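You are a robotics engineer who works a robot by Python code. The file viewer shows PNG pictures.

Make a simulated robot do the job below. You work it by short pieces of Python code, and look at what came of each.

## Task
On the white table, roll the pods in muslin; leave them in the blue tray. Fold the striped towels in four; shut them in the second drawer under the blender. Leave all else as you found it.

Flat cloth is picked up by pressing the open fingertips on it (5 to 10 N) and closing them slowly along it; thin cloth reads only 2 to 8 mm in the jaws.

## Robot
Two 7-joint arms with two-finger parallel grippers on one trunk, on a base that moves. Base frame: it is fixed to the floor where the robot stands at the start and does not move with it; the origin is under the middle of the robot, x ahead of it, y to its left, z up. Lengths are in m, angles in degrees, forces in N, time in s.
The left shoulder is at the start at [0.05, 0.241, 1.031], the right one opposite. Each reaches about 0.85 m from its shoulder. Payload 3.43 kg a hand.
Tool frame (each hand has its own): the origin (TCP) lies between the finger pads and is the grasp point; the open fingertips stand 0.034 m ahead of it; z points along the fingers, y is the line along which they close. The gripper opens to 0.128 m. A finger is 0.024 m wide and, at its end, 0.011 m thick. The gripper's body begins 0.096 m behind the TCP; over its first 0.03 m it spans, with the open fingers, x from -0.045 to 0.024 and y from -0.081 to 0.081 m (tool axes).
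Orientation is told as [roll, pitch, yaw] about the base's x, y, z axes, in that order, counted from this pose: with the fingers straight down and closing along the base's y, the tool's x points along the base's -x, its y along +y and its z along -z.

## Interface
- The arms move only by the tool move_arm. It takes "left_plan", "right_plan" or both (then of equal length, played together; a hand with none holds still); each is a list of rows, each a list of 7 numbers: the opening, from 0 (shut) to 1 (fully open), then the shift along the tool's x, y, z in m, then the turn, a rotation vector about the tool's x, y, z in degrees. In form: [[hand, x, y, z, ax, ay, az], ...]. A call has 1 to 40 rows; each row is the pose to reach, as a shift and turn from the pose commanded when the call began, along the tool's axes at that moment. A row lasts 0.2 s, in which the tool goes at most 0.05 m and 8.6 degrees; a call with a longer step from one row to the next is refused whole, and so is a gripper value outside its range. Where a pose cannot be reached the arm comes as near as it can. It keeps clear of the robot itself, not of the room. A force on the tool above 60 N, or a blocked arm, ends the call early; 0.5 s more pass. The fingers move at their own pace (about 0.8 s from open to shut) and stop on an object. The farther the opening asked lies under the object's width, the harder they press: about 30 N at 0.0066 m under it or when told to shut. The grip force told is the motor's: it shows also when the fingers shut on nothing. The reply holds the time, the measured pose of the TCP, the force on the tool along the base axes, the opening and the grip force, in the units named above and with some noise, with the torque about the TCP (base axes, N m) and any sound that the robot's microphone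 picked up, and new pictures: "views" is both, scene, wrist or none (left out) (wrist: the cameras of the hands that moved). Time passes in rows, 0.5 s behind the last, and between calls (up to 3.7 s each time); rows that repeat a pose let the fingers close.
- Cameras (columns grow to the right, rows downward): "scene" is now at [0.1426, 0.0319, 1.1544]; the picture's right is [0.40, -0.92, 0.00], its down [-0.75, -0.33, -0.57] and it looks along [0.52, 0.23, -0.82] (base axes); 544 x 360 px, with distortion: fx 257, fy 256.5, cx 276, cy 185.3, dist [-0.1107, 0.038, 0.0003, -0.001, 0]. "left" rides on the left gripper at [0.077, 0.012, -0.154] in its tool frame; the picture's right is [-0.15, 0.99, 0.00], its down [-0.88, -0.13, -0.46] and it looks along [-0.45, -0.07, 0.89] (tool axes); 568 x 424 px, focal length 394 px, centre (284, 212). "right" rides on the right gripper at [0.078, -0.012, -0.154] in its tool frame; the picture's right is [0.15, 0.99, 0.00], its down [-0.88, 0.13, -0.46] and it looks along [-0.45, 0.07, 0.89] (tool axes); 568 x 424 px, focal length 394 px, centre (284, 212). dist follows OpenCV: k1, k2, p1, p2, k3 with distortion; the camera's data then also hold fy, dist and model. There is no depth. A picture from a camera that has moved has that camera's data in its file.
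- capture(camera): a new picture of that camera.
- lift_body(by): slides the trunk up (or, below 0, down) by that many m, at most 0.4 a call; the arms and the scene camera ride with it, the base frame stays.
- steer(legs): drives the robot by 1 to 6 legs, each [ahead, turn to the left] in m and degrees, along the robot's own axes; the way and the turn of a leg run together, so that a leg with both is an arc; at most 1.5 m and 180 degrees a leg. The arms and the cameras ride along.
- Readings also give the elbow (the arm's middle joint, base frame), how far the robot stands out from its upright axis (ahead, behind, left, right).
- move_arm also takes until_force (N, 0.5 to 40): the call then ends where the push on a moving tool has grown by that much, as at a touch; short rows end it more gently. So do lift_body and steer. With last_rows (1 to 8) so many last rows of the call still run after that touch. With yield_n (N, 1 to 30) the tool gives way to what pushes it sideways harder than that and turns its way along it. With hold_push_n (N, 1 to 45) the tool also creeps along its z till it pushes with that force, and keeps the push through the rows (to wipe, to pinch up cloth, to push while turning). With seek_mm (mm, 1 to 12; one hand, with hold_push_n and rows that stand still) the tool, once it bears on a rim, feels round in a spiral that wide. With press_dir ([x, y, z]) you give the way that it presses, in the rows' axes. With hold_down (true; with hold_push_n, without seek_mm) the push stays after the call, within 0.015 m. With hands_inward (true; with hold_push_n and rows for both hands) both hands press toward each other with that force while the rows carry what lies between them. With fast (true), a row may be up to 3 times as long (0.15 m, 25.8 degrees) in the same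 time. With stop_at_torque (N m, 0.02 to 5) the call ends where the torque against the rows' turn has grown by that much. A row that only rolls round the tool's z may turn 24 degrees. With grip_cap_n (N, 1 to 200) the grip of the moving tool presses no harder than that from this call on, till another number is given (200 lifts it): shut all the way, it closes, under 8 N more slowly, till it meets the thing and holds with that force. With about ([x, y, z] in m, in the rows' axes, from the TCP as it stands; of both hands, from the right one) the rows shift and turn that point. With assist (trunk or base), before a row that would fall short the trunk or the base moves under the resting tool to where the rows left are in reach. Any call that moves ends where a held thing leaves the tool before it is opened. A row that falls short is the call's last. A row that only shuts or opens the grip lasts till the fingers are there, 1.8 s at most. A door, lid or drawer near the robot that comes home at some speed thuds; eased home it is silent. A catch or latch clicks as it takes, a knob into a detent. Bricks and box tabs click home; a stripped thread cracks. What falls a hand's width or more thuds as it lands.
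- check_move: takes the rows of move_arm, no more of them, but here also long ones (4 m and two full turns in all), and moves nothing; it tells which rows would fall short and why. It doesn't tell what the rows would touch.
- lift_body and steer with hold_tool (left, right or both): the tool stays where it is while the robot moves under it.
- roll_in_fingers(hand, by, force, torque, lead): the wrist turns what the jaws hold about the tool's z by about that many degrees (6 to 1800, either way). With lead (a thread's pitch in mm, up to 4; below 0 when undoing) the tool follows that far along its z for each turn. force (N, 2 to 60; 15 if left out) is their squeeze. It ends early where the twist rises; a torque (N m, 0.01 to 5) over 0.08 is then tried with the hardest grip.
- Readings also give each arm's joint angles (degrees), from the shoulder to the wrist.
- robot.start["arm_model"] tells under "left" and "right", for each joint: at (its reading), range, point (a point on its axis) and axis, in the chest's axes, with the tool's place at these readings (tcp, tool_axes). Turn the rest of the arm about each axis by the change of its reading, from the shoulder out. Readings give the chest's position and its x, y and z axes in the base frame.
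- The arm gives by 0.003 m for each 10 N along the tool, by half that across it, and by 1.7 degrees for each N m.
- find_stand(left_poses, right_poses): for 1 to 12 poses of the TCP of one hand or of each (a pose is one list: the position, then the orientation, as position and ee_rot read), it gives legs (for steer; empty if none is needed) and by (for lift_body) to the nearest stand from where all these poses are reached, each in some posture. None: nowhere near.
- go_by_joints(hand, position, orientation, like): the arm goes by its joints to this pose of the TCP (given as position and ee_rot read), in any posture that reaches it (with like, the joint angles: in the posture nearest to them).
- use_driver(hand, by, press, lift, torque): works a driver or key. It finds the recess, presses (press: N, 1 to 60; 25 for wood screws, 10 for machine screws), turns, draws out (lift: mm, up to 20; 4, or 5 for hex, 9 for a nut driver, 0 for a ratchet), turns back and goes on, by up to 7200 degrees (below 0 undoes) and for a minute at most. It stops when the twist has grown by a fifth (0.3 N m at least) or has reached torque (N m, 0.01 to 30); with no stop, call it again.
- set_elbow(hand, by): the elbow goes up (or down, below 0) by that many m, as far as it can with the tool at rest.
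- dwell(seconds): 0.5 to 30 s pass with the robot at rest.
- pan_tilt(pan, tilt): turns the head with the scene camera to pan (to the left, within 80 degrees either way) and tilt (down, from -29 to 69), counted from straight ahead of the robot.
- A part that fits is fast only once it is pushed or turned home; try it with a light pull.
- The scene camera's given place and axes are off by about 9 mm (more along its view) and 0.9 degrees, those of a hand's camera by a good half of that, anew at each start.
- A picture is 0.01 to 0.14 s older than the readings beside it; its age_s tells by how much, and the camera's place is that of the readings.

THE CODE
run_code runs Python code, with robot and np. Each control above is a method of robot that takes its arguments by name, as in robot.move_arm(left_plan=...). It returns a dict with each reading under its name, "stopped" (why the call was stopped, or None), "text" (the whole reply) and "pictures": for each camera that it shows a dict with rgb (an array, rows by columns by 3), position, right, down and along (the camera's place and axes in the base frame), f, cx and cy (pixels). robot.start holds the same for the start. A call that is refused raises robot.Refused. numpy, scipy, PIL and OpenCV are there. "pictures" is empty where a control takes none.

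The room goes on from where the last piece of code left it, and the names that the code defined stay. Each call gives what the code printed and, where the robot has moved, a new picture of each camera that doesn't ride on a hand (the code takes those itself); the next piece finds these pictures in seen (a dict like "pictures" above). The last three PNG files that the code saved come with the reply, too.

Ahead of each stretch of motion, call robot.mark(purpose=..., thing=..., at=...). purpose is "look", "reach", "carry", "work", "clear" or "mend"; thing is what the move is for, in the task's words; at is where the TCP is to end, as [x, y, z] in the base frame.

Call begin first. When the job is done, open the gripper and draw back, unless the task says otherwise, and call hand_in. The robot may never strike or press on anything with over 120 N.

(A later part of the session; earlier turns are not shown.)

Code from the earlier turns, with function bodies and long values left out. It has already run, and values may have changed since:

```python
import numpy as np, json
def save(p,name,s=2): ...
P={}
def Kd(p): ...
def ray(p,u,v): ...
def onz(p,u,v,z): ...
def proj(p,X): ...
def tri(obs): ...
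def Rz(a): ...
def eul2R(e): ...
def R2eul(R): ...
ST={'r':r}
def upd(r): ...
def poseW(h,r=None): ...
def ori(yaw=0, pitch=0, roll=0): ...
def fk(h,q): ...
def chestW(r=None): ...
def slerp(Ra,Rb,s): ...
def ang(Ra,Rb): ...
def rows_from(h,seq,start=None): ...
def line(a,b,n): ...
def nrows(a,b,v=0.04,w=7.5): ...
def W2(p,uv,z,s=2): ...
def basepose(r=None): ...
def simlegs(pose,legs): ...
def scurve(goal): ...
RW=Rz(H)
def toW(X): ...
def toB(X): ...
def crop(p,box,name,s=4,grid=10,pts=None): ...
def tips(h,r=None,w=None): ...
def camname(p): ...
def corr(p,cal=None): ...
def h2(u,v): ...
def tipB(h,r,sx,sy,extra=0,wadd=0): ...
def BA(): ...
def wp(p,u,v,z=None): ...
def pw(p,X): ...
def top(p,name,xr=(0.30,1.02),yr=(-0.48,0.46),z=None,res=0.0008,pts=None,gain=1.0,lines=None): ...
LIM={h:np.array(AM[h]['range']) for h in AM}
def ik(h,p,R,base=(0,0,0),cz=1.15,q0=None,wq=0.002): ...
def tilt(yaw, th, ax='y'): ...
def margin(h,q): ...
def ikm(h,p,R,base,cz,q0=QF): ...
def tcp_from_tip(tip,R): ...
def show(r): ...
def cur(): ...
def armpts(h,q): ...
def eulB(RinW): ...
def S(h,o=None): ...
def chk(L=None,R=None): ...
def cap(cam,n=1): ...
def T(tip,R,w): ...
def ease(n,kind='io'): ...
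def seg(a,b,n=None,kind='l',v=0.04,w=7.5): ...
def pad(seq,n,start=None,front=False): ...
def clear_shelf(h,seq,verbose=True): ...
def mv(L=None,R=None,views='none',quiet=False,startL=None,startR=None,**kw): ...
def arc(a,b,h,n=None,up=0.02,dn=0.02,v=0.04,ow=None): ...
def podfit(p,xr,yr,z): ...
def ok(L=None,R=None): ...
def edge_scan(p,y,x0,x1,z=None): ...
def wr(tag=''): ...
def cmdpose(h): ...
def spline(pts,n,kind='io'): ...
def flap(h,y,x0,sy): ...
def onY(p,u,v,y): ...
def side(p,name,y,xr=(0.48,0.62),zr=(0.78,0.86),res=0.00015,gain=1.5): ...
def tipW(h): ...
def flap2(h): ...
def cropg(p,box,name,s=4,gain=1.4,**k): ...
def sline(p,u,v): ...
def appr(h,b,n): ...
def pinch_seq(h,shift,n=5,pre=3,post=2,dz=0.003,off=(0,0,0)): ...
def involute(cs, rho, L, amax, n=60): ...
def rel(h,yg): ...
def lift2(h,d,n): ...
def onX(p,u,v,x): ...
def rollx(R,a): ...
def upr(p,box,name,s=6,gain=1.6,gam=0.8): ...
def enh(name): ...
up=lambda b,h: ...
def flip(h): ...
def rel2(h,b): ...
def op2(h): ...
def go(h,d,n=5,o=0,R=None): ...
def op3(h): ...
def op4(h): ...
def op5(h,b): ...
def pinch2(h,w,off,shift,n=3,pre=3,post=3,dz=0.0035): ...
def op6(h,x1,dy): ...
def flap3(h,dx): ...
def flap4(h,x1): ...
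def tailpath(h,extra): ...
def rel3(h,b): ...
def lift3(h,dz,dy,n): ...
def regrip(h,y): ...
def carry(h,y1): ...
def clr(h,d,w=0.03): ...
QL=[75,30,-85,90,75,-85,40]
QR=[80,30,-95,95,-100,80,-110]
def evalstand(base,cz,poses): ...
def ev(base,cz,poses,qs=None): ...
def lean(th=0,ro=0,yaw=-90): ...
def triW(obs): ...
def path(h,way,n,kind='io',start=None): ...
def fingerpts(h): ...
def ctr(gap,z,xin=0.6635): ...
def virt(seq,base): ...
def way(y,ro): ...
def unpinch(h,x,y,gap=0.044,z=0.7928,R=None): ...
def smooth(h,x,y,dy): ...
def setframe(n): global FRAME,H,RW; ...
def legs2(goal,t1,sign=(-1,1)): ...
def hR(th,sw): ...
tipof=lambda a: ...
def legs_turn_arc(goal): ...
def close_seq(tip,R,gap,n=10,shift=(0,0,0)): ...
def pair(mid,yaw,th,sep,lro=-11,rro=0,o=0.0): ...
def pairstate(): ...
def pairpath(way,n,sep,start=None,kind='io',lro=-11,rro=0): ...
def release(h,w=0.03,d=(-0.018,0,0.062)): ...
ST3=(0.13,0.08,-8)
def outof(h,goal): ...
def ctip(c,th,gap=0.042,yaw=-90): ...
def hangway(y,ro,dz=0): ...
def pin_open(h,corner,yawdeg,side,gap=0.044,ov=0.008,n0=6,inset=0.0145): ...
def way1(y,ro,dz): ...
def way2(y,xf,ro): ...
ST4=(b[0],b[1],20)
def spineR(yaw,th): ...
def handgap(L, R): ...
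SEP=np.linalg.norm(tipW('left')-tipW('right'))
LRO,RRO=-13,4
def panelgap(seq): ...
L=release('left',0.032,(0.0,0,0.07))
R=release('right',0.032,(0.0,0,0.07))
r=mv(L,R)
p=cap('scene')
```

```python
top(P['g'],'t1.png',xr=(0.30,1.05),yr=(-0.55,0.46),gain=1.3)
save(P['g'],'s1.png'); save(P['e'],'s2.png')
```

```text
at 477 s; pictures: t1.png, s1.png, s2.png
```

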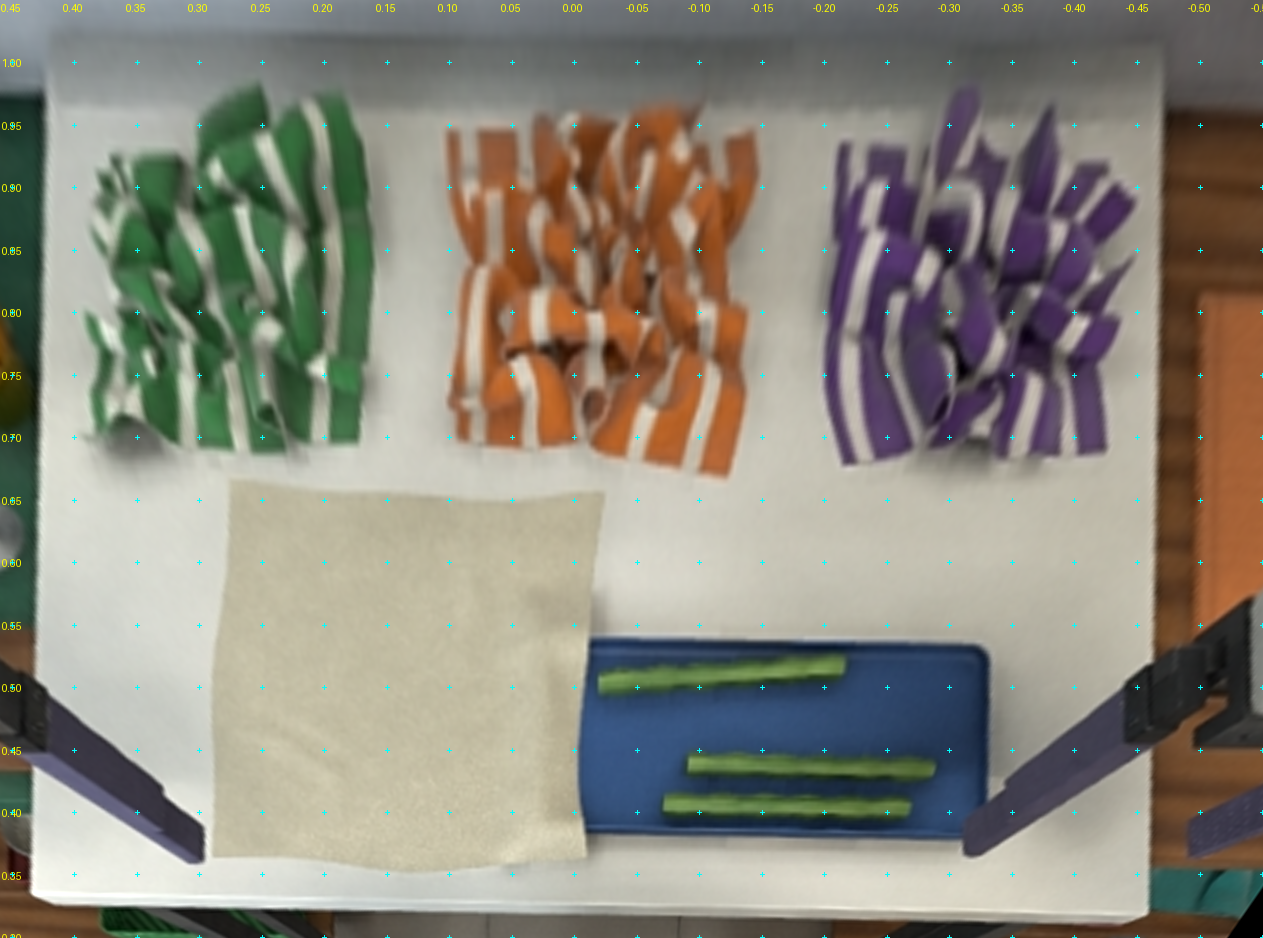

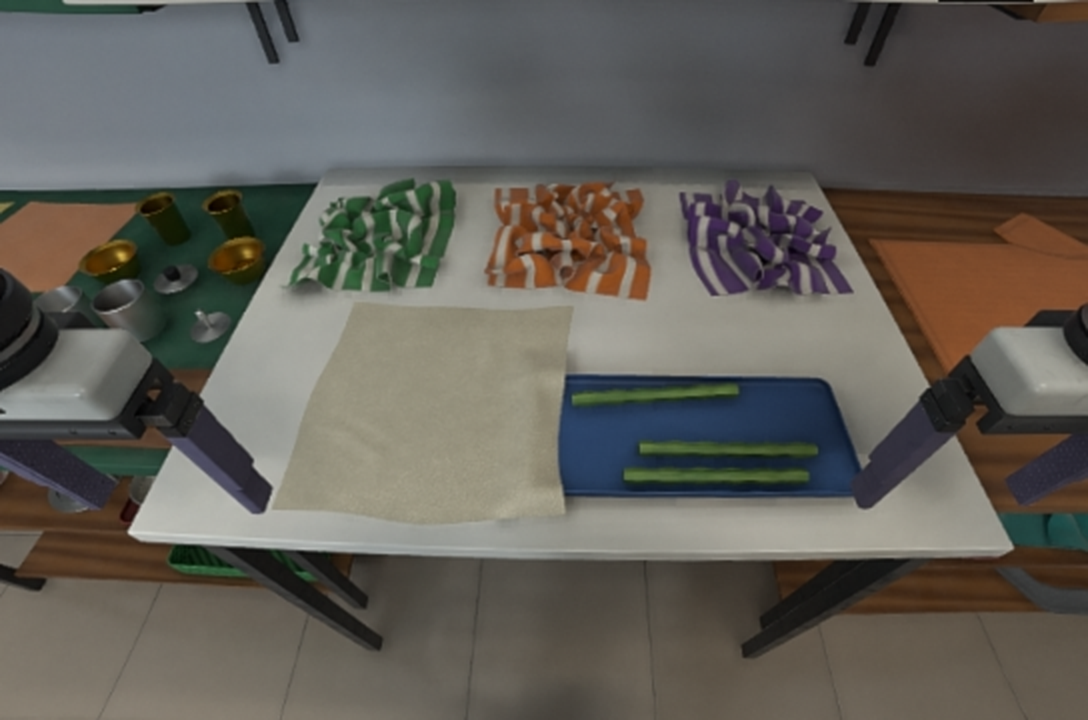

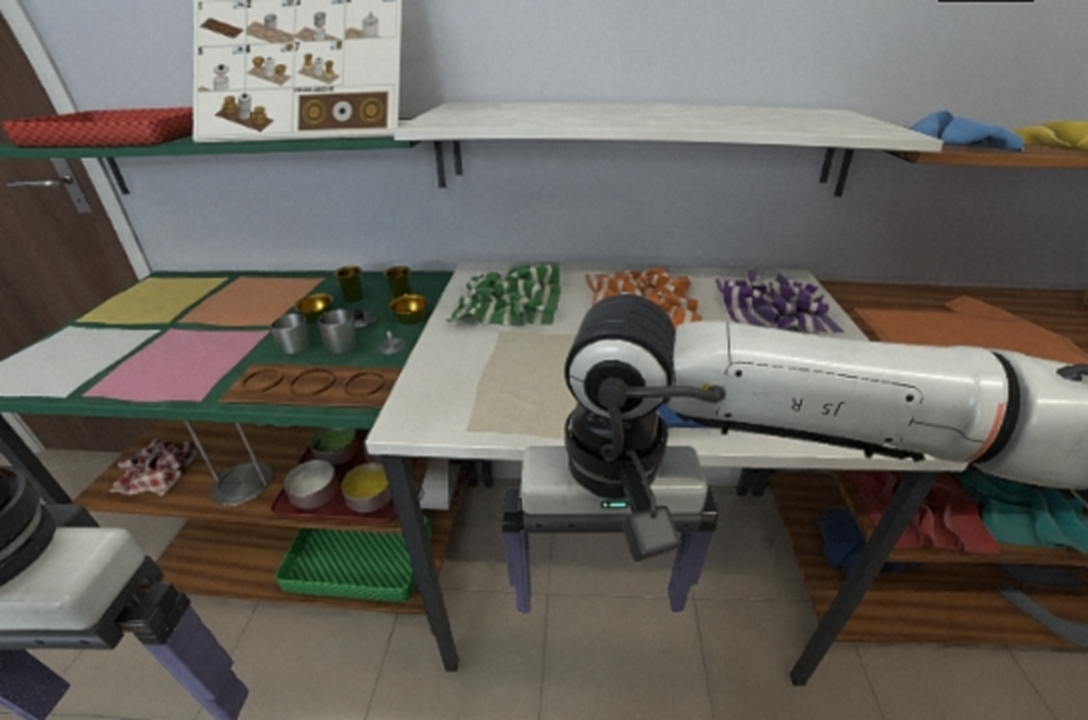

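```python
print(LIM['left'].tolist(),LIM['right'].tolist()); print(QL,QR,ST3,ST4)
def dragposes():
    Ls=[((0.697,-0.228),25),((0.61,-0.09),20),((0.585,0.15),16),((0.55,0.385),14),((0.365,0.385),12)]
    Rs=[((0.705,-0.41),25),((0.61,-0.372),20),((0.585,-0.132),16),((0.55,0.103),14),((0.365,0.103),12)]
    out=[]
    for h,ws in(('left',Ls),('right',Rs)):
        for (x,y),th in ws:
            tip,R,g=ctip((x,y,0.79),th); out.append((h,tip,R))
    out.append(('left',np.array([0.585,0.385,0.79]),lean(0,0))); out.append(('right',np.array([0.585,0.103,0.79]),lean(0,0)))
    return out
for st in [(0.10,0.0,0),(0.08,-0.04,0),(0.08,0.0,-10),(0.06,-0.05,5)]:
    print(st); ev(st,1.12,dragposes())
```

```text
[[-66.0, 170.0], [-23.0, 147.0], [-147.0, 147.0], [2.0, 144.0], [-164.0, 164.0], [-115.0, 115.0], [-172.0, 172.0]] [[-66.0, 170.0], [-23.0, 147.0], [-147.0, 147.0], [2.0, 144.0], [-164.0, 164.0], [-115.0, 115.0], [-172.0, 172.0]]
[75, 30, -85, 90, 75, -85, 40] [80, 30, -95, 95, -100, 80, -110] (0.13, 0.08, -8) (np.float64(0.03489325010375397), np.float64(0.09239648855447306), 20)
(0.1, 0.0, 0)
   l [ 0.726 -0.228  0.804] q [79, -22, -90, 41, 56, -63, -22] m1 err 39 11.6 shelf 0.082 wrist [ 0.58 -0.15  1.04] elb [0.42 0.11 1.07]
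   l [ 0.64  -0.09   0.801] q [82, -5, -91, 70, 63, -82, -12] m18 err 0 0.0 shelf 0.092 wrist [ 0.55 -0.09  1.05] elb [0.45 0.19 1.08]
   l [0.616 0.15  0.799] q [82, 38, -91, 104, 67, -80, -22] m35 err 0 0.0 shelf 0.095 wrist [0.54 0.15 1.06] elb [0.4  0.42 1.08]
   l [0.581 0.385 0.798] q [81, 73, -90, 106, 77, -71, -55] m37 err 0 0.0 shelf 0.117 wrist [0.52 0.38 1.06] elb [0.26 0.53 1.1 ]
   l [0.396 0.385 0.797] q [77, 104, -94, 140, 71, -68, -50] m3 err 0 0.0 shelf 0.276 wrist [0.34 0.38 1.06] elb [0.1  0.55 1.13]
   r [ 0.734 -0.41   0.804] q [95, 56, -111, 76, -94, 51, -66] m36 err 0 0.0 shelf 0.049 wrist [ 0.62 -0.41  1.05] elb [ 0.34 -0.49  1.13]
   r [ 0.64  -0.372  0.801] q [98, 65, -113, 100, -102, 58, -51] m34 err 0 0.0 shelf 0.092 wrist [ 0.55 -0.37  1.05] elb [ 0.3  -0.52  1.13]
   r [ 0.616 -0.132  0.799] q [96, 33, -109, 103, -105, 69, -16] m38 err 0 0.0 shelf 0.095 wrist [ 0.54 -0.13  1.06] elb [ 0.42 -0.39  1.14]
   r [0.581 0.103 0.798] q [92, -7, -103, 76, -99, 76, -5] m16 err 0 0.0 shelf 0.117 wrist [0.52 0.1  1.06] elb [ 0.46 -0.18  1.12]
   r [0.396 0.103 0.797] q [93, -10, -103, 106, -102, 82, 28] m12 err 0 0.0 shelf 0.146 wrist [0.34 0.1  1.06] elb [ 0.45 -0.17  1.13]
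   l [0.585 0.385 0.79 ] q [83, 62, -90, 89, 87, -83, -62] m32 err 0 0.0 shelf 0.060 wrist [0.58 0.38 1.06] elb [0.31 0.51 1.1 ]
   r [0.585 0.103 0.79 ] q [86, -11, -96, 56, -91, 83, -23] m12 err 0 0.0 shelf 0.060 wrist [0.58 0.1  1.06] elb [ 0.45 -0.16  1.09]
(0.08, -0.04, 0)
   l [ 0.726 -0.228  0.804] q [80, -22, -90, 36, 59, -64, -27] m1 err 28 8.4 shelf 0.077 wrist [ 0.58 -0.18  1.04] elb [0.41 0.07 1.07]
   l [ 0.64  -0.09   0.801] q [82, 1, -92, 73, 64, -80, -15] m24 err 0 0.0 shelf 0.092 wrist [ 0.55 -0.09  1.05] elb [0.44 0.19 1.08]
   l [0.616 0.15  0.799] q [82, 42, -91, 101, 69, -77, -29] m37 err 0 0.0 shelf 0.095 wrist [0.54 0.15 1.06] elb [0.37 0.4  1.09]
   l [0.581 0.385 0.798] q [81, 73, -90, 98, 80, -69, -64] m45 err 0 0.0 shelf 0.117 wrist [0.52 0.38 1.06] elb [0.24 0.49 1.1 ]
   l [0.396 0.385 0.797] q [78, 104, -93, 132, 76, -67, -60] m12 err 0 0.0 shelf 0.276 wrist [0.34 0.38 1.06] elb [0.07 0.51 1.13]
   r [ 0.734 -0.41   0.804] q [94, 49, -111, 74, -95, 51, -61] m36 err 0 0.0 shelf 0.049 wrist [ 0.62 -0.41  1.05] elb [ 0.35 -0.5   1.13]
   r [ 0.64  -0.372  0.801] q [98, 58, -113, 97, -102, 59, -46] m34 err 0 0.0 shelf 0.092 wrist [ 0.55 -0.37  1.05] elb [ 0.31 -0.53  1.14]
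   r [ 0.616 -0.132  0.799] q [96, 25, -109, 95, -102, 68, -16] m38 err 0 0.0 shelf 0.095 wrist [ 0.54 -0.13  1.06] elb [ 0.42 -0.39  1.14]
   r [0.581 0.103 0.798] q [91, -16, -104, 60, -97, 75, -11] m6 err 0 0.0 shelf 0.117 wrist [0.52 0.1  1.06] elb [ 0.42 -0.18  1.12]
   r [0.396 0.103 0.797] q [93, -16, -103, 95, -99, 80, 23] m7 err 0 0.0 shelf 0.175 wrist [0.34 0.1  1.06] elb [ 0.42 -0.18  1.13]
   l [0.585 0.385 0.79 ] q [83, 61, -91, 80, 88, -83, -71] m32 err 0 0.0 shelf 0.060 wrist [0.58 0.38 1.06] elb [0.3  0.46 1.1 ]
   r [0.585 0.103 0.79 ] q [83, -22, -90, 36, -96, 85, -32] m1 err 3 0.9 shelf 0.063 wrist [0.58 0.1  1.06] elb [ 0.41 -0.15  1.08]
(0.08, 0.0, -10)
   l [ 0.726 -0.228  0.804] q [81, -22, -90, 26, 61, -67, -27] m1 err 17 5.2 shelf 0.067 wrist [ 0.59 -0.2   1.04] elb [0.42 0.05 1.08]
   l [ 0.64  -0.09   0.801] q [83, 8, -92, 78, 63, -83, -8] m31 err 0 0.0 shelf 0.092 wrist [ 0.55 -0.09  1.05] elb [0.48 0.2  1.08]
   l [0.616 0.15  0.799] q [82, 52, -92, 110, 68, -79, -19] m34 err 0 0.0 shelf 0.095 wrist [0.54 0.15 1.06] elb [0.41 0.42 1.09]
   l [0.581 0.385 0.798] q [81, 88, -92, 110, 78, -68, -55] m34 err 0 0.0 shelf 0.117 wrist [0.52 0.38 1.06] elb [0.26 0.53 1.11]
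   l [0.396 0.385 0.797] q [78, 119, -97, 142, 72, -64, -54] m2 err 0 0.0 shelf 0.276 wrist [0.34 0.38 1.06] elb [0.09 0.53 1.15]
   r [ 0.734 -0.41   0.804] q [88, 33, -102, 54, -89, 54, -77] m44 err 0 0.0 shelf 0.049 wrist [ 0.62 -0.41  1.05] elb [ 0.33 -0.44  1.11]
   r [ 0.64  -0.372  0.801] q [93, 45, -106, 84, -97, 59, -58] m40 err 0 0.0 shelf 0.092 wrist [ 0.55 -0.37  1.05] elb [ 0.28 -0.49  1.13]
   r [ 0.616 -0.132  0.799] q [93, 17, -105, 86, -101, 68, -27] m40 err 0 0.0 shelf 0.095 wrist [ 0.54 -0.13  1.06] elb [ 0.37 -0.37  1.13]
   r [0.581 0.103 0.798] q [89, -22, -102, 57, -98, 75, -19] m1 err 0 0.0 shelf 0.117 wrist [0.52 0.1  1.06] elb [ 0.39 -0.16  1.11]
   r [0.396 0.103 0.797] q [92, -18, -102, 97, -101, 81, 16] m5 err 0 0.0 shelf 0.206 wrist [0.34 0.1  1.06] elb [ 0.39 -0.19  1.13]
   l [0.585 0.385 0.79 ] q [83, 76, -93, 94, 88, -81, -62] m34 err 0 0.0 shelf 0.060 wrist [0.58 0.38 1.06] elb [0.31 0.5  1.11]
   r [0.585 0.103 0.79 ] q [82, -22, -90, 44, -98, 82, -33] m1 err 14 4.6 shelf 0.075 wrist [0.57 0.08 1.06] elb [ 0.38 -0.16  1.08]
(0.06, -0.05, 5)
   l [ 0.726 -0.228  0.804] q [79, -22, -90, 38, 58, -58, -30] m1 err 45 12.7 shelf 0.095 wrist [ 0.56 -0.15  1.04] elb [0.37 0.08 1.07]
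   l [ 0.64  -0.09   0.801] q [82, -6, -91, 62, 65, -77, -24] m16 err 0 0.0 shelf 0.092 wrist [ 0.55 -0.09  1.05] elb [0.4  0.17 1.08]
   l [0.616 0.15  0.799] q [82, 34, -90, 90, 70, -76, -36] m38 err 0 0.0 shelf 0.095 wrist [0.54 0.15 1.06] elb [0.34 0.37 1.08]
   l [0.581 0.385 0.798] q [80, 61, -87, 87, 81, -71, -68] m44 err 0 0.0 shelf 0.117 wrist [0.52 0.38 1.06] elb [0.23 0.47 1.09]
   l [0.396 0.385 0.797] q [78, 92, -90, 124, 77, -69, -61] m19 err 0 0.0 shelf 0.276 wrist [0.34 0.38 1.06] elb [0.07 0.5  1.12]
   r [ 0.734 -0.41   0.804] q [95, 54, -112, 75, -95, 51, -60] m35 err 0 0.0 shelf 0.049 wrist [ 0.62 -0.41  1.05] elb [ 0.35 -0.51  1.13]
   r [ 0.64  -0.372  0.801] q [99, 63, -113, 98, -103, 59, -45] m33 err 0 0.0 shelf 0.092 wrist [ 0.55 -0.37  1.05] elb [ 0.31 -0.54  1.14]
   r [ 0.616 -0.132  0.799] q [96, 29, -109, 95, -102, 68, -15] m37 err 0 0.0 shelf 0.095 wrist [ 0.54 -0.13  1.06] elb [ 0.42 -0.39  1.14]
   r [0.581 0.103 0.798] q [91, -12, -104, 59, -96, 75, -11] m10 err 0 0.0 shelf 0.117 wrist [0.52 0.1  1.06] elb [ 0.42 -0.18  1.12]
   r [0.396 0.103 0.797] q [93, -12, -103, 94, -99, 80, 23] m11 err 0 0.0 shelf 0.176 wrist [0.34 0.1  1.06] elb [ 0.42 -0.18  1.13]
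   l [0.585 0.385 0.79 ] q [82, 48, -88, 65, 87, -84, -78] m30 err 0 0.0 shelf 0.060 wrist [0.58 0.38 1.06] elb [0.29 0.43 1.09]
   r [0.585 0.103 0.79 ] q [85, -21, -96, 29, -89, 84, -35] m1 err 0 0.0 shelf 0.060 wrist [0.58 0.1  1.06] elb [ 0.4  -0.13  1.09]
at 477 s; pictures: none, as the robot has not moved
```

```python
def poses1():
    out=[]
    for h,ws,pin,hang in(('left',[((0.697,-0.228),25),((0.58,-0.05),13)],(0.595,-0.05),(0.60,0.07)),('right',[((0.705,-0.41),25),((0.58,-0.33),13)],(0.595,-0.33),(0.60,-0.21))):
        for (x,y),th in ws:
            tip,R,g=ctip((x,y,0.79),th); out.append((h,tip,R))
        out.append((h,np.array([*pin,0.79]),lean(0,0)))
    return out
def poses2():
    return [('left',np.array([0.60,0.02,1.05]),lean(28,0)),('left',np.array([0.59,0.09,1.26]),lean(30,-5)),('right',np.array([0.60,-0.26,1.05]),lean(28,0)),('right',np.array([0.60,-0.19,1.26]),lean(35,5))]
for st in [(0.13,0.04,-20),(0.13,0.0,-18),(0.14,0.02,-22)]:
    print(st); ev(st,1.12,poses1()); ev(st,1.21,poses2())
save(P['c'],'s1.png'); save(P['d'],'s2.png')
```

```text
(0.13, 0.04, -20)
   l [ 0.726 -0.228  0.804] q [83, -18, -94, 32, 63, -76, -16] m5 err 0 0.0 shelf 0.053 wrist [ 0.61 -0.23  1.05] elb [0.49 0.04 1.08]
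   l [ 0.611 -0.05   0.797] q [83, 23, -93, 100, 70, -87, 8] m27 err 0 0.0 shelf 0.045 wrist [ 0.55 -0.05  1.06] elb [0.57 0.25 1.09]
   l [ 0.595 -0.05   0.79 ] q [81, 23, -89, 92, 81, -88, -2] m27 err 0 0.0 shelf 0.053 wrist [ 0.59 -0.05  1.06] elb [0.57 0.25 1.07]
   r [ 0.734 -0.41   0.804] q [87, 26, -100, 50, -88, 55, -85] m47 err 0 0.0 shelf 0.049 wrist [ 0.62 -0.41  1.05] elb [ 0.32 -0.41  1.1 ]
   r [ 0.611 -0.33   0.797] q [93, 36, -105, 85, -93, 65, -60] m41 err 0 0.0 shelf 0.087 wrist [ 0.55 -0.33  1.06] elb [ 0.28 -0.45  1.13]
   r [ 0.595 -0.33   0.79 ] q [92, 28, -104, 71, -84, 78, -68] m37 err 0 0.0 shelf 0.054 wrist [ 0.59 -0.33  1.06] elb [ 0.32 -0.42  1.12]
   l [0.6  0.02 1.05] q [99, 34, -83, 124, 76, -105, 16] m10 err 0 0.0 shelf 0.057 wrist [0.47 0.02 1.29] elb [0.56 0.31 1.25]
   l [0.59 0.09 1.26] q [126, 43, -72, 113, 101, -114, 1] m1 err 0 0.0 shelf 0.173 wrist [0.45 0.11 1.49] elb [0.51 0.37 1.35]
   r [ 0.6  -0.26  1.05] q [113, 41, -103, 108, -94, 67, -40] m35 err 0 0.0 shelf 0.057 wrist [ 0.47 -0.26  1.29] elb [ 0.25 -0.46  1.3 ]
   r [ 0.6  -0.19  1.26] q [128, 31, -89, 95, -77, 80, -41] m34 err 0 0.0 shelf 0.236 wrist [ 0.45 -0.21  1.48] elb [ 0.25 -0.41  1.38]
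(0.13, 0.0, -18)
   l [ 0.726 -0.228  0.804] q [83, -9, -94, 47, 62, -78, -11] m13 err 0 0.0 shelf 0.053 wrist [ 0.61 -0.23  1.05] elb [0.52 0.05 1.08]
   l [ 0.611 -0.05   0.797] q [83, 28, -93, 105, 70, -87, 6] m28 err 0 0.0 shelf 0.053 wrist [ 0.55 -0.05  1.06] elb [0.56 0.25 1.09]
   l [ 0.595 -0.05   0.79 ] q [81, 28, -89, 96, 82, -88, -3] m27 err 0 0.0 shelf 0.053 wrist [ 0.59 -0.05  1.06] elb [0.56 0.25 1.08]
   r [ 0.734 -0.41   0.804] q [89, 29, -103, 60, -91, 53, -74] m43 err 0 0.0 shelf 0.049 wrist [ 0.62 -0.41  1.05] elb [ 0.33 -0.46  1.11]
   r [ 0.611 -0.33   0.797] q [95, 35, -108, 90, -94, 64, -52] m38 err 0 0.0 shelf 0.087 wrist [ 0.55 -0.33  1.06] elb [ 0.3  -0.48  1.14]
   r [ 0.595 -0.33   0.79 ] q [93, 28, -107, 77, -84, 76, -61] m38 err 0 0.0 shelf 0.053 wrist [ 0.59 -0.33  1.06] elb [ 0.33 -0.46  1.13]
   l [0.6  0.02 1.05] q [99, 39, -82, 128, 76, -104, 13] m11 err 0 0.0 shelf 0.057 wrist [0.47 0.02 1.29] elb [0.54 0.31 1.25]
   l [0.59 0.09 1.26] q [125, 49, -71, 115, 102, -114, -4] m1 err 0 0.0 shelf 0.179 wrist [0.45 0.11 1.49] elb [0.49 0.37 1.34]
   r [ 0.6  -0.26  1.05] q [114, 38, -103, 111, -96, 69, -32] m33 err 0 0.0 shelf 0.057 wrist [ 0.47 -0.26  1.29] elb [ 0.27 -0.48  1.31]
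   r [ 0.6  -0.19  1.26] q [129, 28, -88, 96, -78, 81, -34] m33 err 0 0.0 shelf 0.236 wrist [ 0.45 -0.21  1.48] elb [ 0.27 -0.44  1.39]
(0.14, 0.02, -22)
   l [ 0.726 -0.228  0.804] q [83, -6, -94, 51, 62, -80, -7] m16 err 0 0.0 shelf 0.053 wrist [ 0.61 -0.23  1.05] elb [0.54 0.06 1.08]
   l [ 0.611 -0.05   0.797] q [83, 30, -93, 108, 69, -88, 11] m26 err 0 0.0 shelf 0.032 wrist [ 0.55 -0.05  1.06] elb [0.58 0.25 1.08]
   l [ 0.595 -0.05   0.79 ] q [80, 30, -89, 99, 81, -88, 1] m27 err 0 0.0 shelf 0.039 wrist [ 0.59 -0.05  1.06] elb [0.58 0.25 1.07]
   r [ 0.734 -0.41   0.804] q [88, 24, -101, 54, -89, 54, -80] m46 err 0 0.0 shelf 0.049 wrist [ 0.62 -0.41  1.05] elb [ 0.33 -0.43  1.1 ]
   r [ 0.611 -0.33   0.797] q [94, 33, -106, 87, -93, 65, -56] m40 err 0 0.0 shelf 0.087 wrist [ 0.55 -0.33  1.06] elb [ 0.29 -0.46  1.13]
   r [ 0.595 -0.33   0.79 ] q [92, 25, -105, 73, -84, 77, -65] m38 err 0 0.0 shelf 0.054 wrist [ 0.59 -0.33  1.06] elb [ 0.32 -0.44  1.13]
   l [0.6  0.02 1.05] q [99, 40, -82, 130, 78, -106, 18] m9 err 0 0.0 shelf 0.053 wrist [0.47 0.02 1.29] elb [0.57 0.3  1.25]
   l [0.59 0.09 1.26] q [131, 49, -74, 117, 105, -114, 2] m1 err 0 0.0 shelf 0.171 wrist [0.45 0.11 1.49] elb [0.51 0.37 1.35]
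   r [ 0.6  -0.26  1.05] q [113, 36, -103, 109, -95, 67, -37] m35 err 0 0.0 shelf 0.057 wrist [ 0.47 -0.26  1.29] elb [ 0.26 -0.47  1.31]
   r [ 0.6  -0.19  1.26] q [128, 28, -88, 95, -77, 80, -38] m35 err 0 0.0 shelf 0.236 wrist [ 0.45 -0.21  1.48] elb [ 0.25 -0.42  1.39]
at 477 s; pictures: s1.png, s2.png
```

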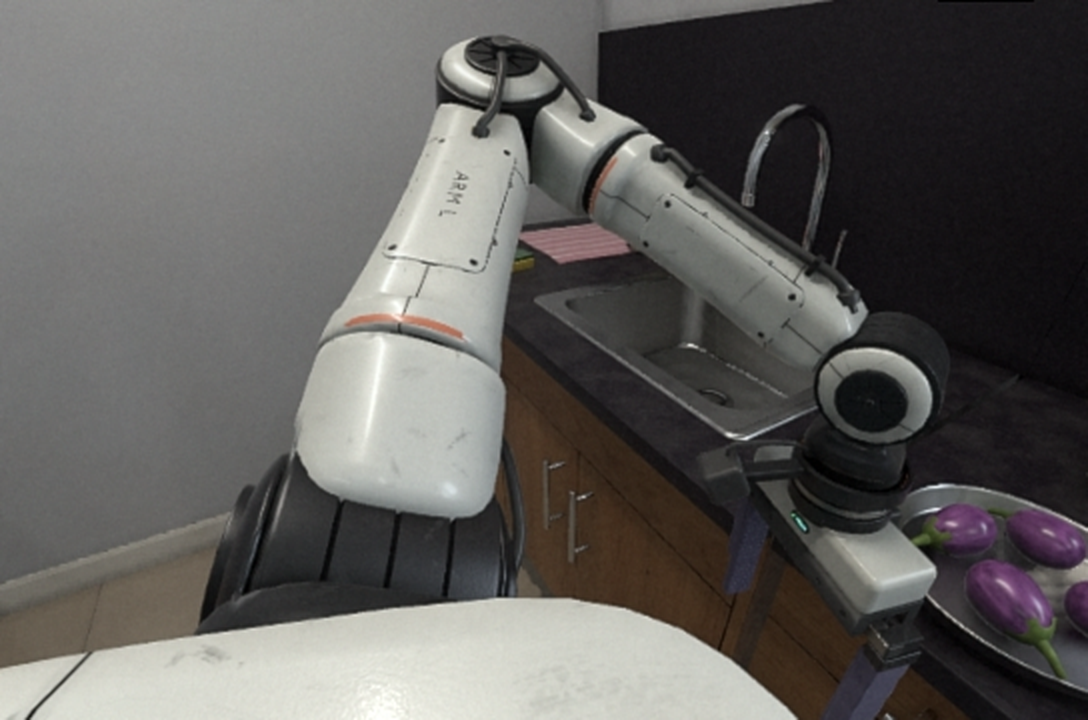

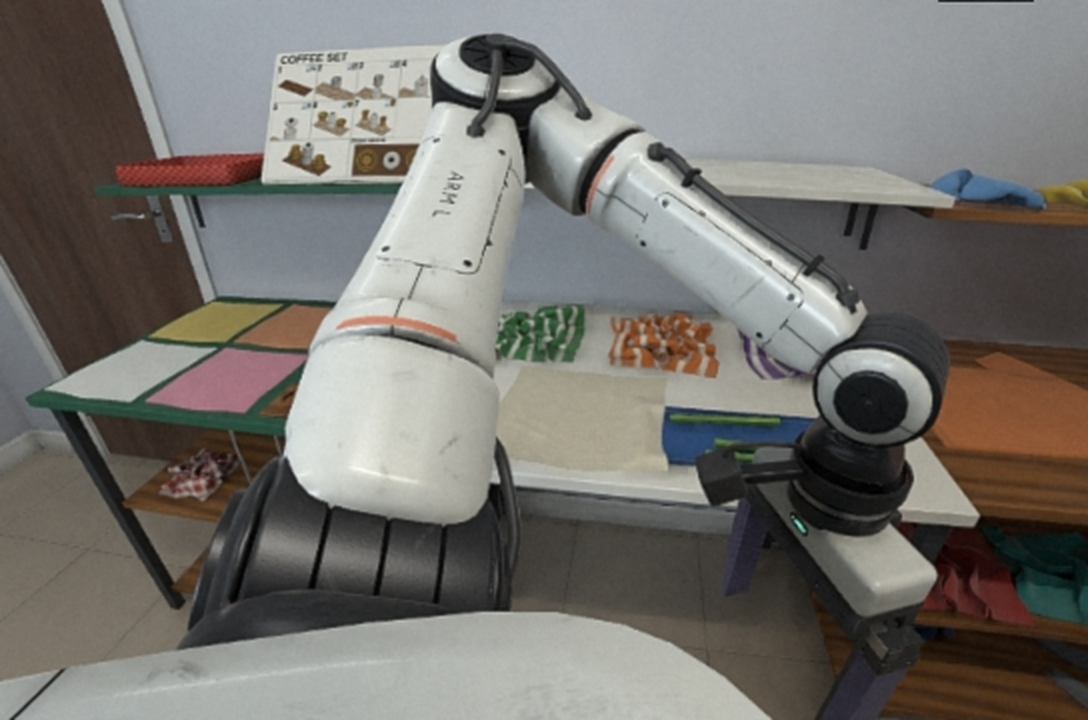

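```python
ST5=(0.13,0.01,-19)
gl,gr=virt([T((0.56,-0.17,0.885),lean(22,0),0.04),T((0.56,-0.36,0.885),lean(22,0),0.04)],ST5)
print(tipof(gl),tipof(gr))
L=outof('left',gl); R=outof('right',gr)
print(chk(L,R))
print(np.round([tipof(x) for x in L],3).tolist()); print(np.round([tipof(x) for x in R],3).tolist())
p0=basepose(); print(p0)
goal=(ST5[0],ST5[1],p0[2]+((ST5[2]-p0[2])%360))
for t1 in(60,80,100):
    lg=legs2(goal,t1); print(lg)
lg=legs2(goal,80)
# sweep
ql,_,_,ptl=ik('left',gl[0],gl[1],p0,1.12); qr,_,_,ptr=ik('right',gr[0],gr[1],p0,1.12); print(ql.round(),qr.round())
loc=lambda X:(Rz(-np.radians(p0[2]))@(np.array(X)-[p0[0],p0[1],0]))
pts=[loc(x) for x in(ptl[3],ptl[5],tipof(gl),ptr[3],ptr[5],tipof(gr))]
pose=np.array(p0)
for l in lg:
    for s in np.linspace(0.2,1,5):
        q=simlegs(pose,[[l[0]*s,l[1]*s]]); print(q.round(2),[ (Rz(np.radians(q[2]))@x+[q[0],q[1],0])[:2].round(2).tolist() for x in pts])
    pose=simlegs(pose,[l])
print([round(x[2],2) for x in pts])
```

```text
[-0.6629  0.1434  0.885 ] [-0.7267  0.3224  0.885 ]
every row is in reach
[[-0.612, 0.154, 0.674], [-0.6, 0.154, 0.69], [-0.58, 0.154, 0.707], [-0.559, 0.154, 0.726], [-0.546, 0.154, 0.746], [-0.547, 0.154, 0.767], [-0.552, 0.153, 0.789], [-0.563, 0.152, 0.81], [-0.579, 0.15, 0.83], [-0.599, 0.148, 0.848], [-0.621, 0.146, 0.863], [-0.643, 0.145, 0.876], [-0.663, 0.143, 0.885]]
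[[-0.608, 0.271, 0.675], [-0.593, 0.271, 0.693], [-0.571, 0.271, 0.713], [-0.549, 0.271, 0.734], [-0.543, 0.271, 0.756], [-0.547, 0.273, 0.778], [-0.559, 0.278, 0.8], [-0.577, 0.284, 0.82], [-0.603, 0.292, 0.839], [-0.633, 0.301, 0.855], [-0.667, 0.309, 0.868], [-0.699, 0.316, 0.878], [-0.727, 0.322, 0.885]]
(np.float64(-0.19746122834547927), np.float64(0.1180479279796748), np.float64(-179.4))
[[-0.2845, 60.0], [0.3005, 100.4]]
[[-0.249, 80.0], [0.3256, 80.4]]
[[-0.205, 100.0], [0.342, 60.4]]
[  91.    3.  -88.   95.   70. -100.   19.] [ 108.   53. -109.  110.  -96.   64.  -49.]
[  -0.15    0.13 -163.4 ] [[-0.43, -0.2], [-0.52, 0.08], [-0.6, 0.02], [-0.52, 0.51], [-0.63, 0.23], [-0.71, 0.18]]
[  -0.1     0.15 -147.4 ] [[-0.28, -0.25], [-0.45, 0.0], [-0.51, -0.08], [-0.57, 0.41], [-0.6, 0.12], [-0.66, 0.04]]
[  -0.07    0.18 -131.4 ] [[-0.13, -0.25], [-0.36, -0.06], [-0.4, -0.15], [-0.59, 0.31], [-0.53, 0.02], [-0.57, -0.08]]
[  -0.04    0.22 -115.4 ] [[0.02, -0.21], [-0.25, -0.09], [-0.27, -0.19], [-0.57, 0.2], [-0.44, -0.07], [-0.45, -0.17]]
[ -0.02   0.27 -99.4 ] [[0.15, -0.13], [-0.15, -0.09], [-0.13, -0.19], [-0.53, 0.1], [-0.33, -0.12], [-0.32, -0.22]]
[ -0.02   0.2  -83.32] [[0.25, -0.13], [-0.04, -0.17], [-0.0, -0.26], [-0.47, -0.1], [-0.22, -0.25], [-0.17, -0.35]]
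[ -0.01   0.14 -67.24] [[0.35, -0.1], [0.08, -0.23], [0.14, -0.3], [-0.35, -0.27], [-0.07, -0.35], [0.0, -0.43]]
[  0.02   0.08 -51.16] [[0.44, -0.05], [0.21, -0.24], [0.29, -0.3], [-0.19, -0.41], [0.11, -0.4], [0.19, -0.46]]
[  0.07   0.04 -35.08] [[0.5, 0.03], [0.34, -0.22], [0.44, -0.25], [-0.0, -0.49], [0.29, -0.41], [0.38, -0.44]]
[  0.13   0.01 -19.  ] [[0.55, 0.12], [0.46, -0.17], [0.56, -0.17], [0.21, -0.52], [0.46, -0.36], [0.56, -0.36]]
[np.float64(1.12), np.float64(1.14), np.float64(0.88), np.float64(1.18), np.float64(1.14), np.float64(0.88)]
at 477 s; pictures: scene
```

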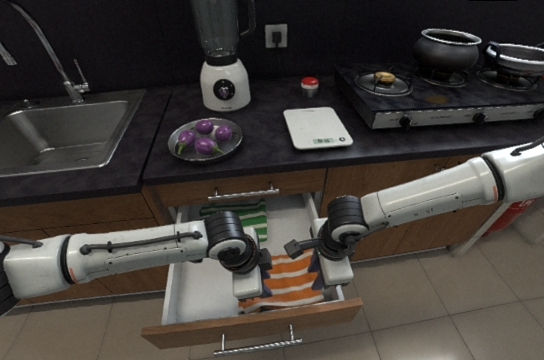

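```python
def out2(h,goal):
    t=tipW(h); Rn=poseW(h)[1]
    return path(h,[(t+[-0.004,0,0.055],slerp(Rn,goal[1],0.12),0.034),(tipof(goal),goal[1],0.042)],10)
L=out2('left',gl); R=out2('right',gr); ok(L,R); print(handgap(L,R))
robot.mark(purpose='clear',thing='orange striped towel in the drawer',at=list(toB(gr[0])))
mv(L,R)
P['d4']=cap('scene'); save(P['d4'],'s.png'); wr()
```

```text
[0.093 0.09  0.086 0.082 0.081 0.083 0.089 0.097 0.105 0.112]
left tcp [-0.6503  0.1477  0.9163] tip [-0.6623  0.1435  0.8848] eul [ 22.    0.1 109.3] w 0.0422 g 0.0 F [-0.6 -1.3 -1.1] q [91, 4, -88, 96, 70, -100, 18]
right tcp [-0.7153  0.3263  0.9162] tip [-0.7272  0.3223  0.8846] eul [ 21.7  -0.2 109.2] w 0.0413 g 0.1 F [ 1.3 -1.1 -2.2] q [111, 50, -113, 110, -94, 63, -48]
t 479.2 base [  -0.197    0.118 -179.4  ] cz 1.1182 stopped None
["left joints allow a turn about the tool's z of: [190.0, -160.0]", "right joints allow a turn about the tool's z of: [220.0, -120.0]"]
at 479 s; pictures: scene, s.png, wr.png
```

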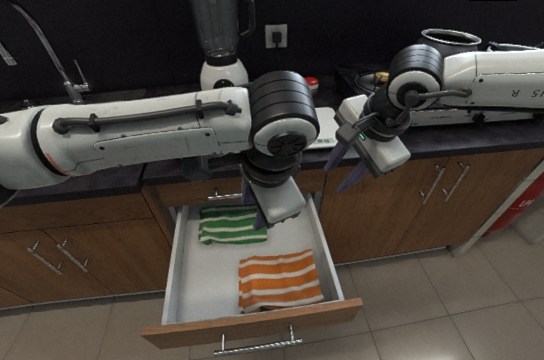

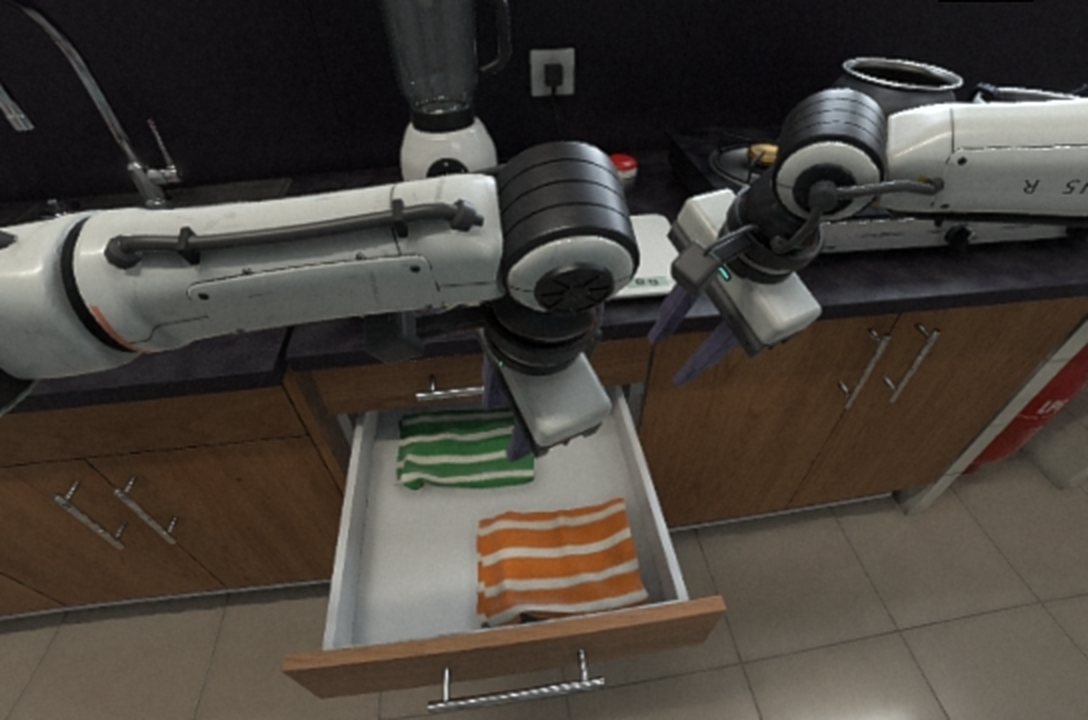

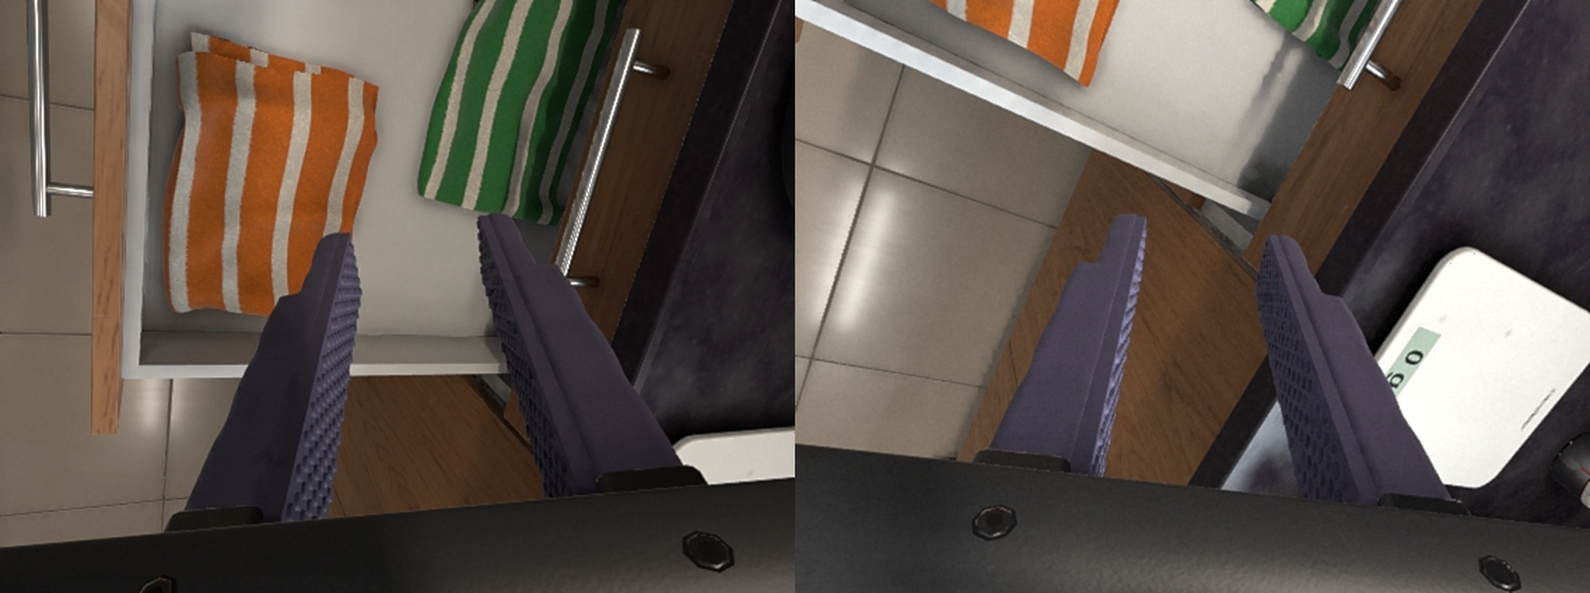

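```python
P['d4l']=P['l']
p0=basepose(); goal=(ST5[0],ST5[1],p0[2]+((ST5[2]-p0[2])%360)); lg=legs2(goal,75); print(lg)
robot.mark(purpose='reach',thing='purple striped towel',at=list(toB(np.array([0.70,-0.32,0.83]))))
r=upd(robot.steer(legs=lg)); show(r)
P['s']=cap('scene'); save(P['s'],'s.png'); wr()
```

```text
[[-0.2587, 75.0], [0.3202, 85.4]]
left tcp [ 0.5542 -0.1613  0.9167] tip [ 0.5669 -0.1611  0.8852] eul [ 22.    0.1 -89.6] w 0.0422 g 0.1 F [ 0.3  0.3 -2.3] q [91, 3, -88, 95, 70, -100, 19]
right tcp [ 0.5561 -0.3505  0.9166] tip [ 0.5687 -0.3505  0.885 ] eul [ 21.8  -0.2 -89.7] w 0.0413 g 0.0 F [2.7 0.1 0.1] q [111, 51, -113, 110, -94, 63, -49]
t 486.6 base [  0.137   0.017 -18.4  ] cz 1.1182 stopped None
['cut short: leg 2']
at 487 s; pictures: scene, s.png, wr.png
```

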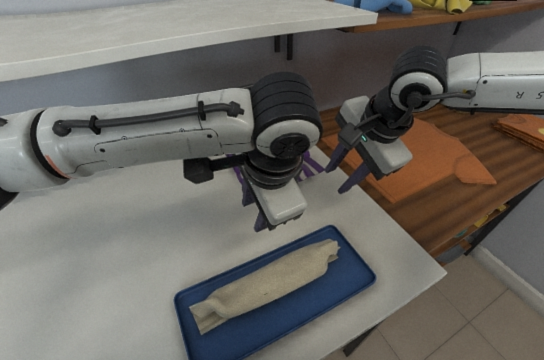

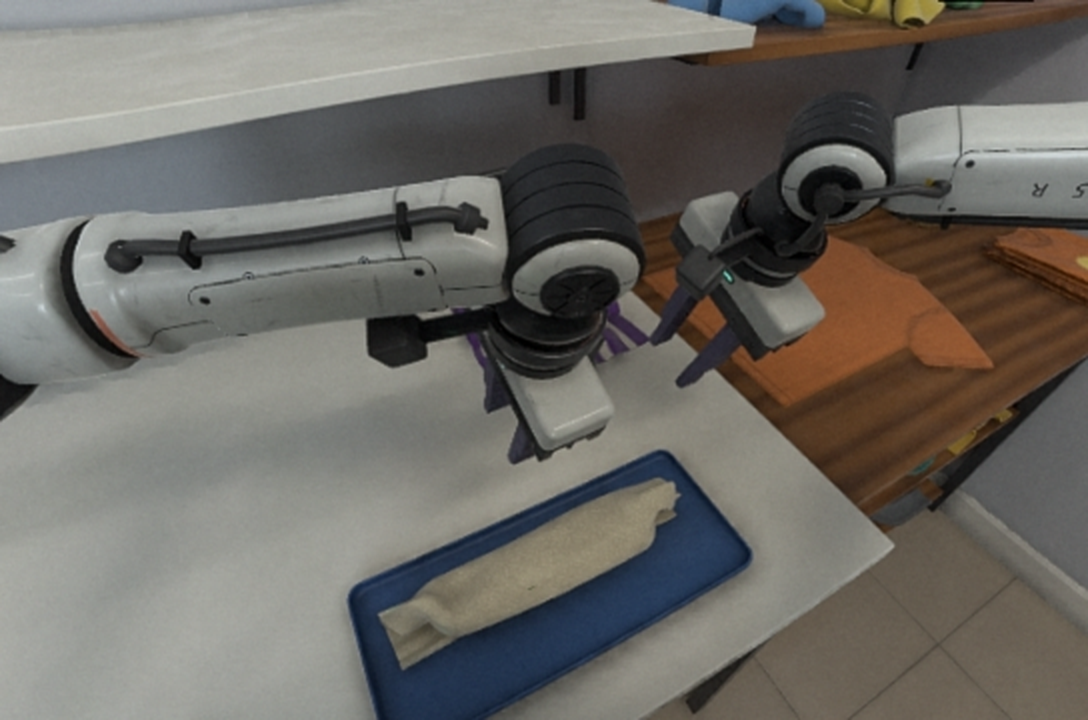

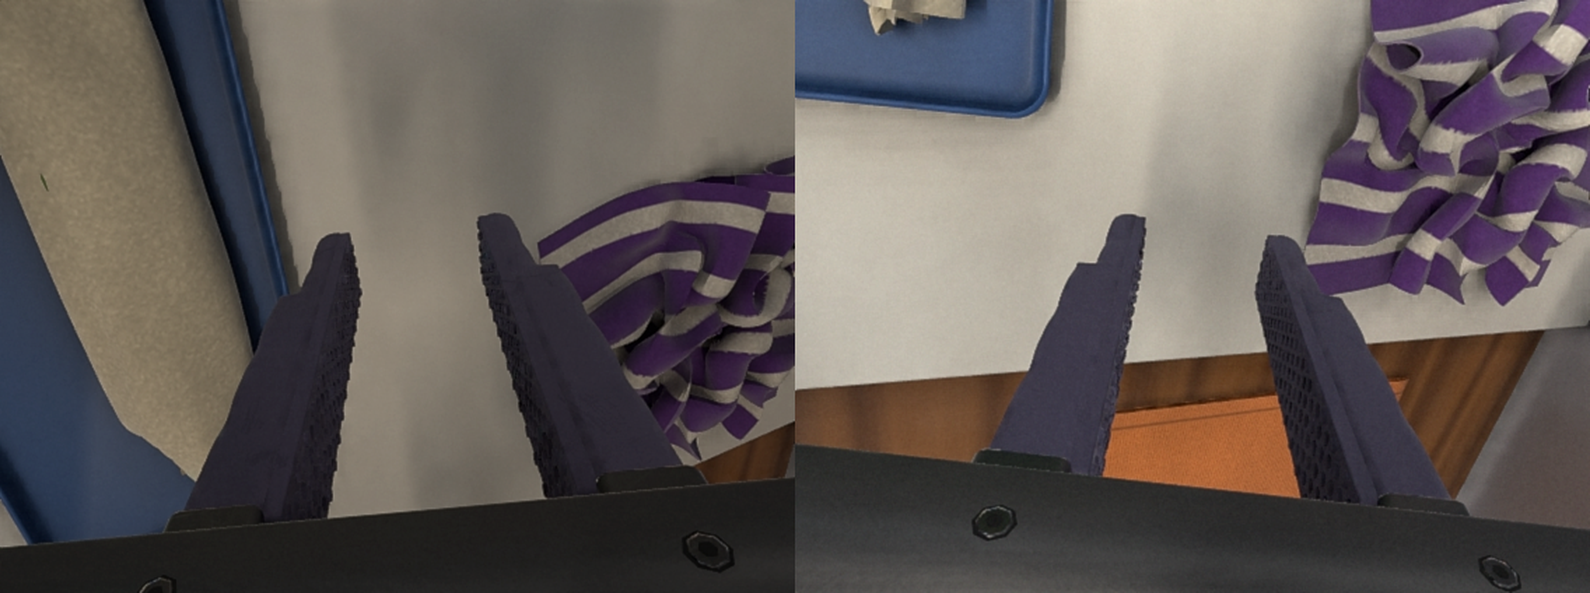

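```python
print(ST['r']['text'])
top(P['l'],'t1.png',xr=(0.50,0.90),yr=(-0.50,-0.05),res=0.0005,gain=1.4)
top(P['r'],'t2.png',xr=(0.50,0.90),yr=(-0.50,-0.05),res=0.0005,gain=1.4)
```

```text
t: 486.6
left_position: [-0.9891, -0.024, 0.9167]
left_ee_rot: [22.0, 0.1, 109.0]
left_contact_force: [-0.2, -0.4, -2.3]
left_moment: [0.26, 0.06, -0.18]
left_width: 0.0422
left_grasp_force: 0.1
left_joint angles: [90.9, 3.4, -87.8, 95.1, 70.4, -99.7, 18.7]
left_elbow: [-0.896, -0.295, 1.124]
right_position: [-1.0512, 0.1547, 0.9166]
right_ee_rot: [21.8, -0.2, 108.9]
right_contact_force: [-2.5, -0.9, 0.1]
right_moment: [0.25, -0.58, 0.1]
right_width: 0.0413
right_grasp_force: 0.0
right_joint angles: [110.9, 50.7, -113.0, 109.6, -94.2, 62.7, -49.0]
right_elbow: [-0.783, 0.414, 1.186]
trunk travel left (down, up): [-0.289, 0.112]
robot x, y, heading: [-0.5368, -0.0597, 180.2]
stands out: [0.56, 0.28, 0.3, 0.54]
chest position: [-0.5344, -0.056, 1.1182]
chest axes: [[-1.0, 0.0013, 0.0003], [-0.0013, -1.0, 0.0001], [0.0003, 0.0001, 1.0]]
head pan, tilt: [-9.9, 45.0]
cut short: leg 2
at 487 s; pictures: t1.png, t2.png
```

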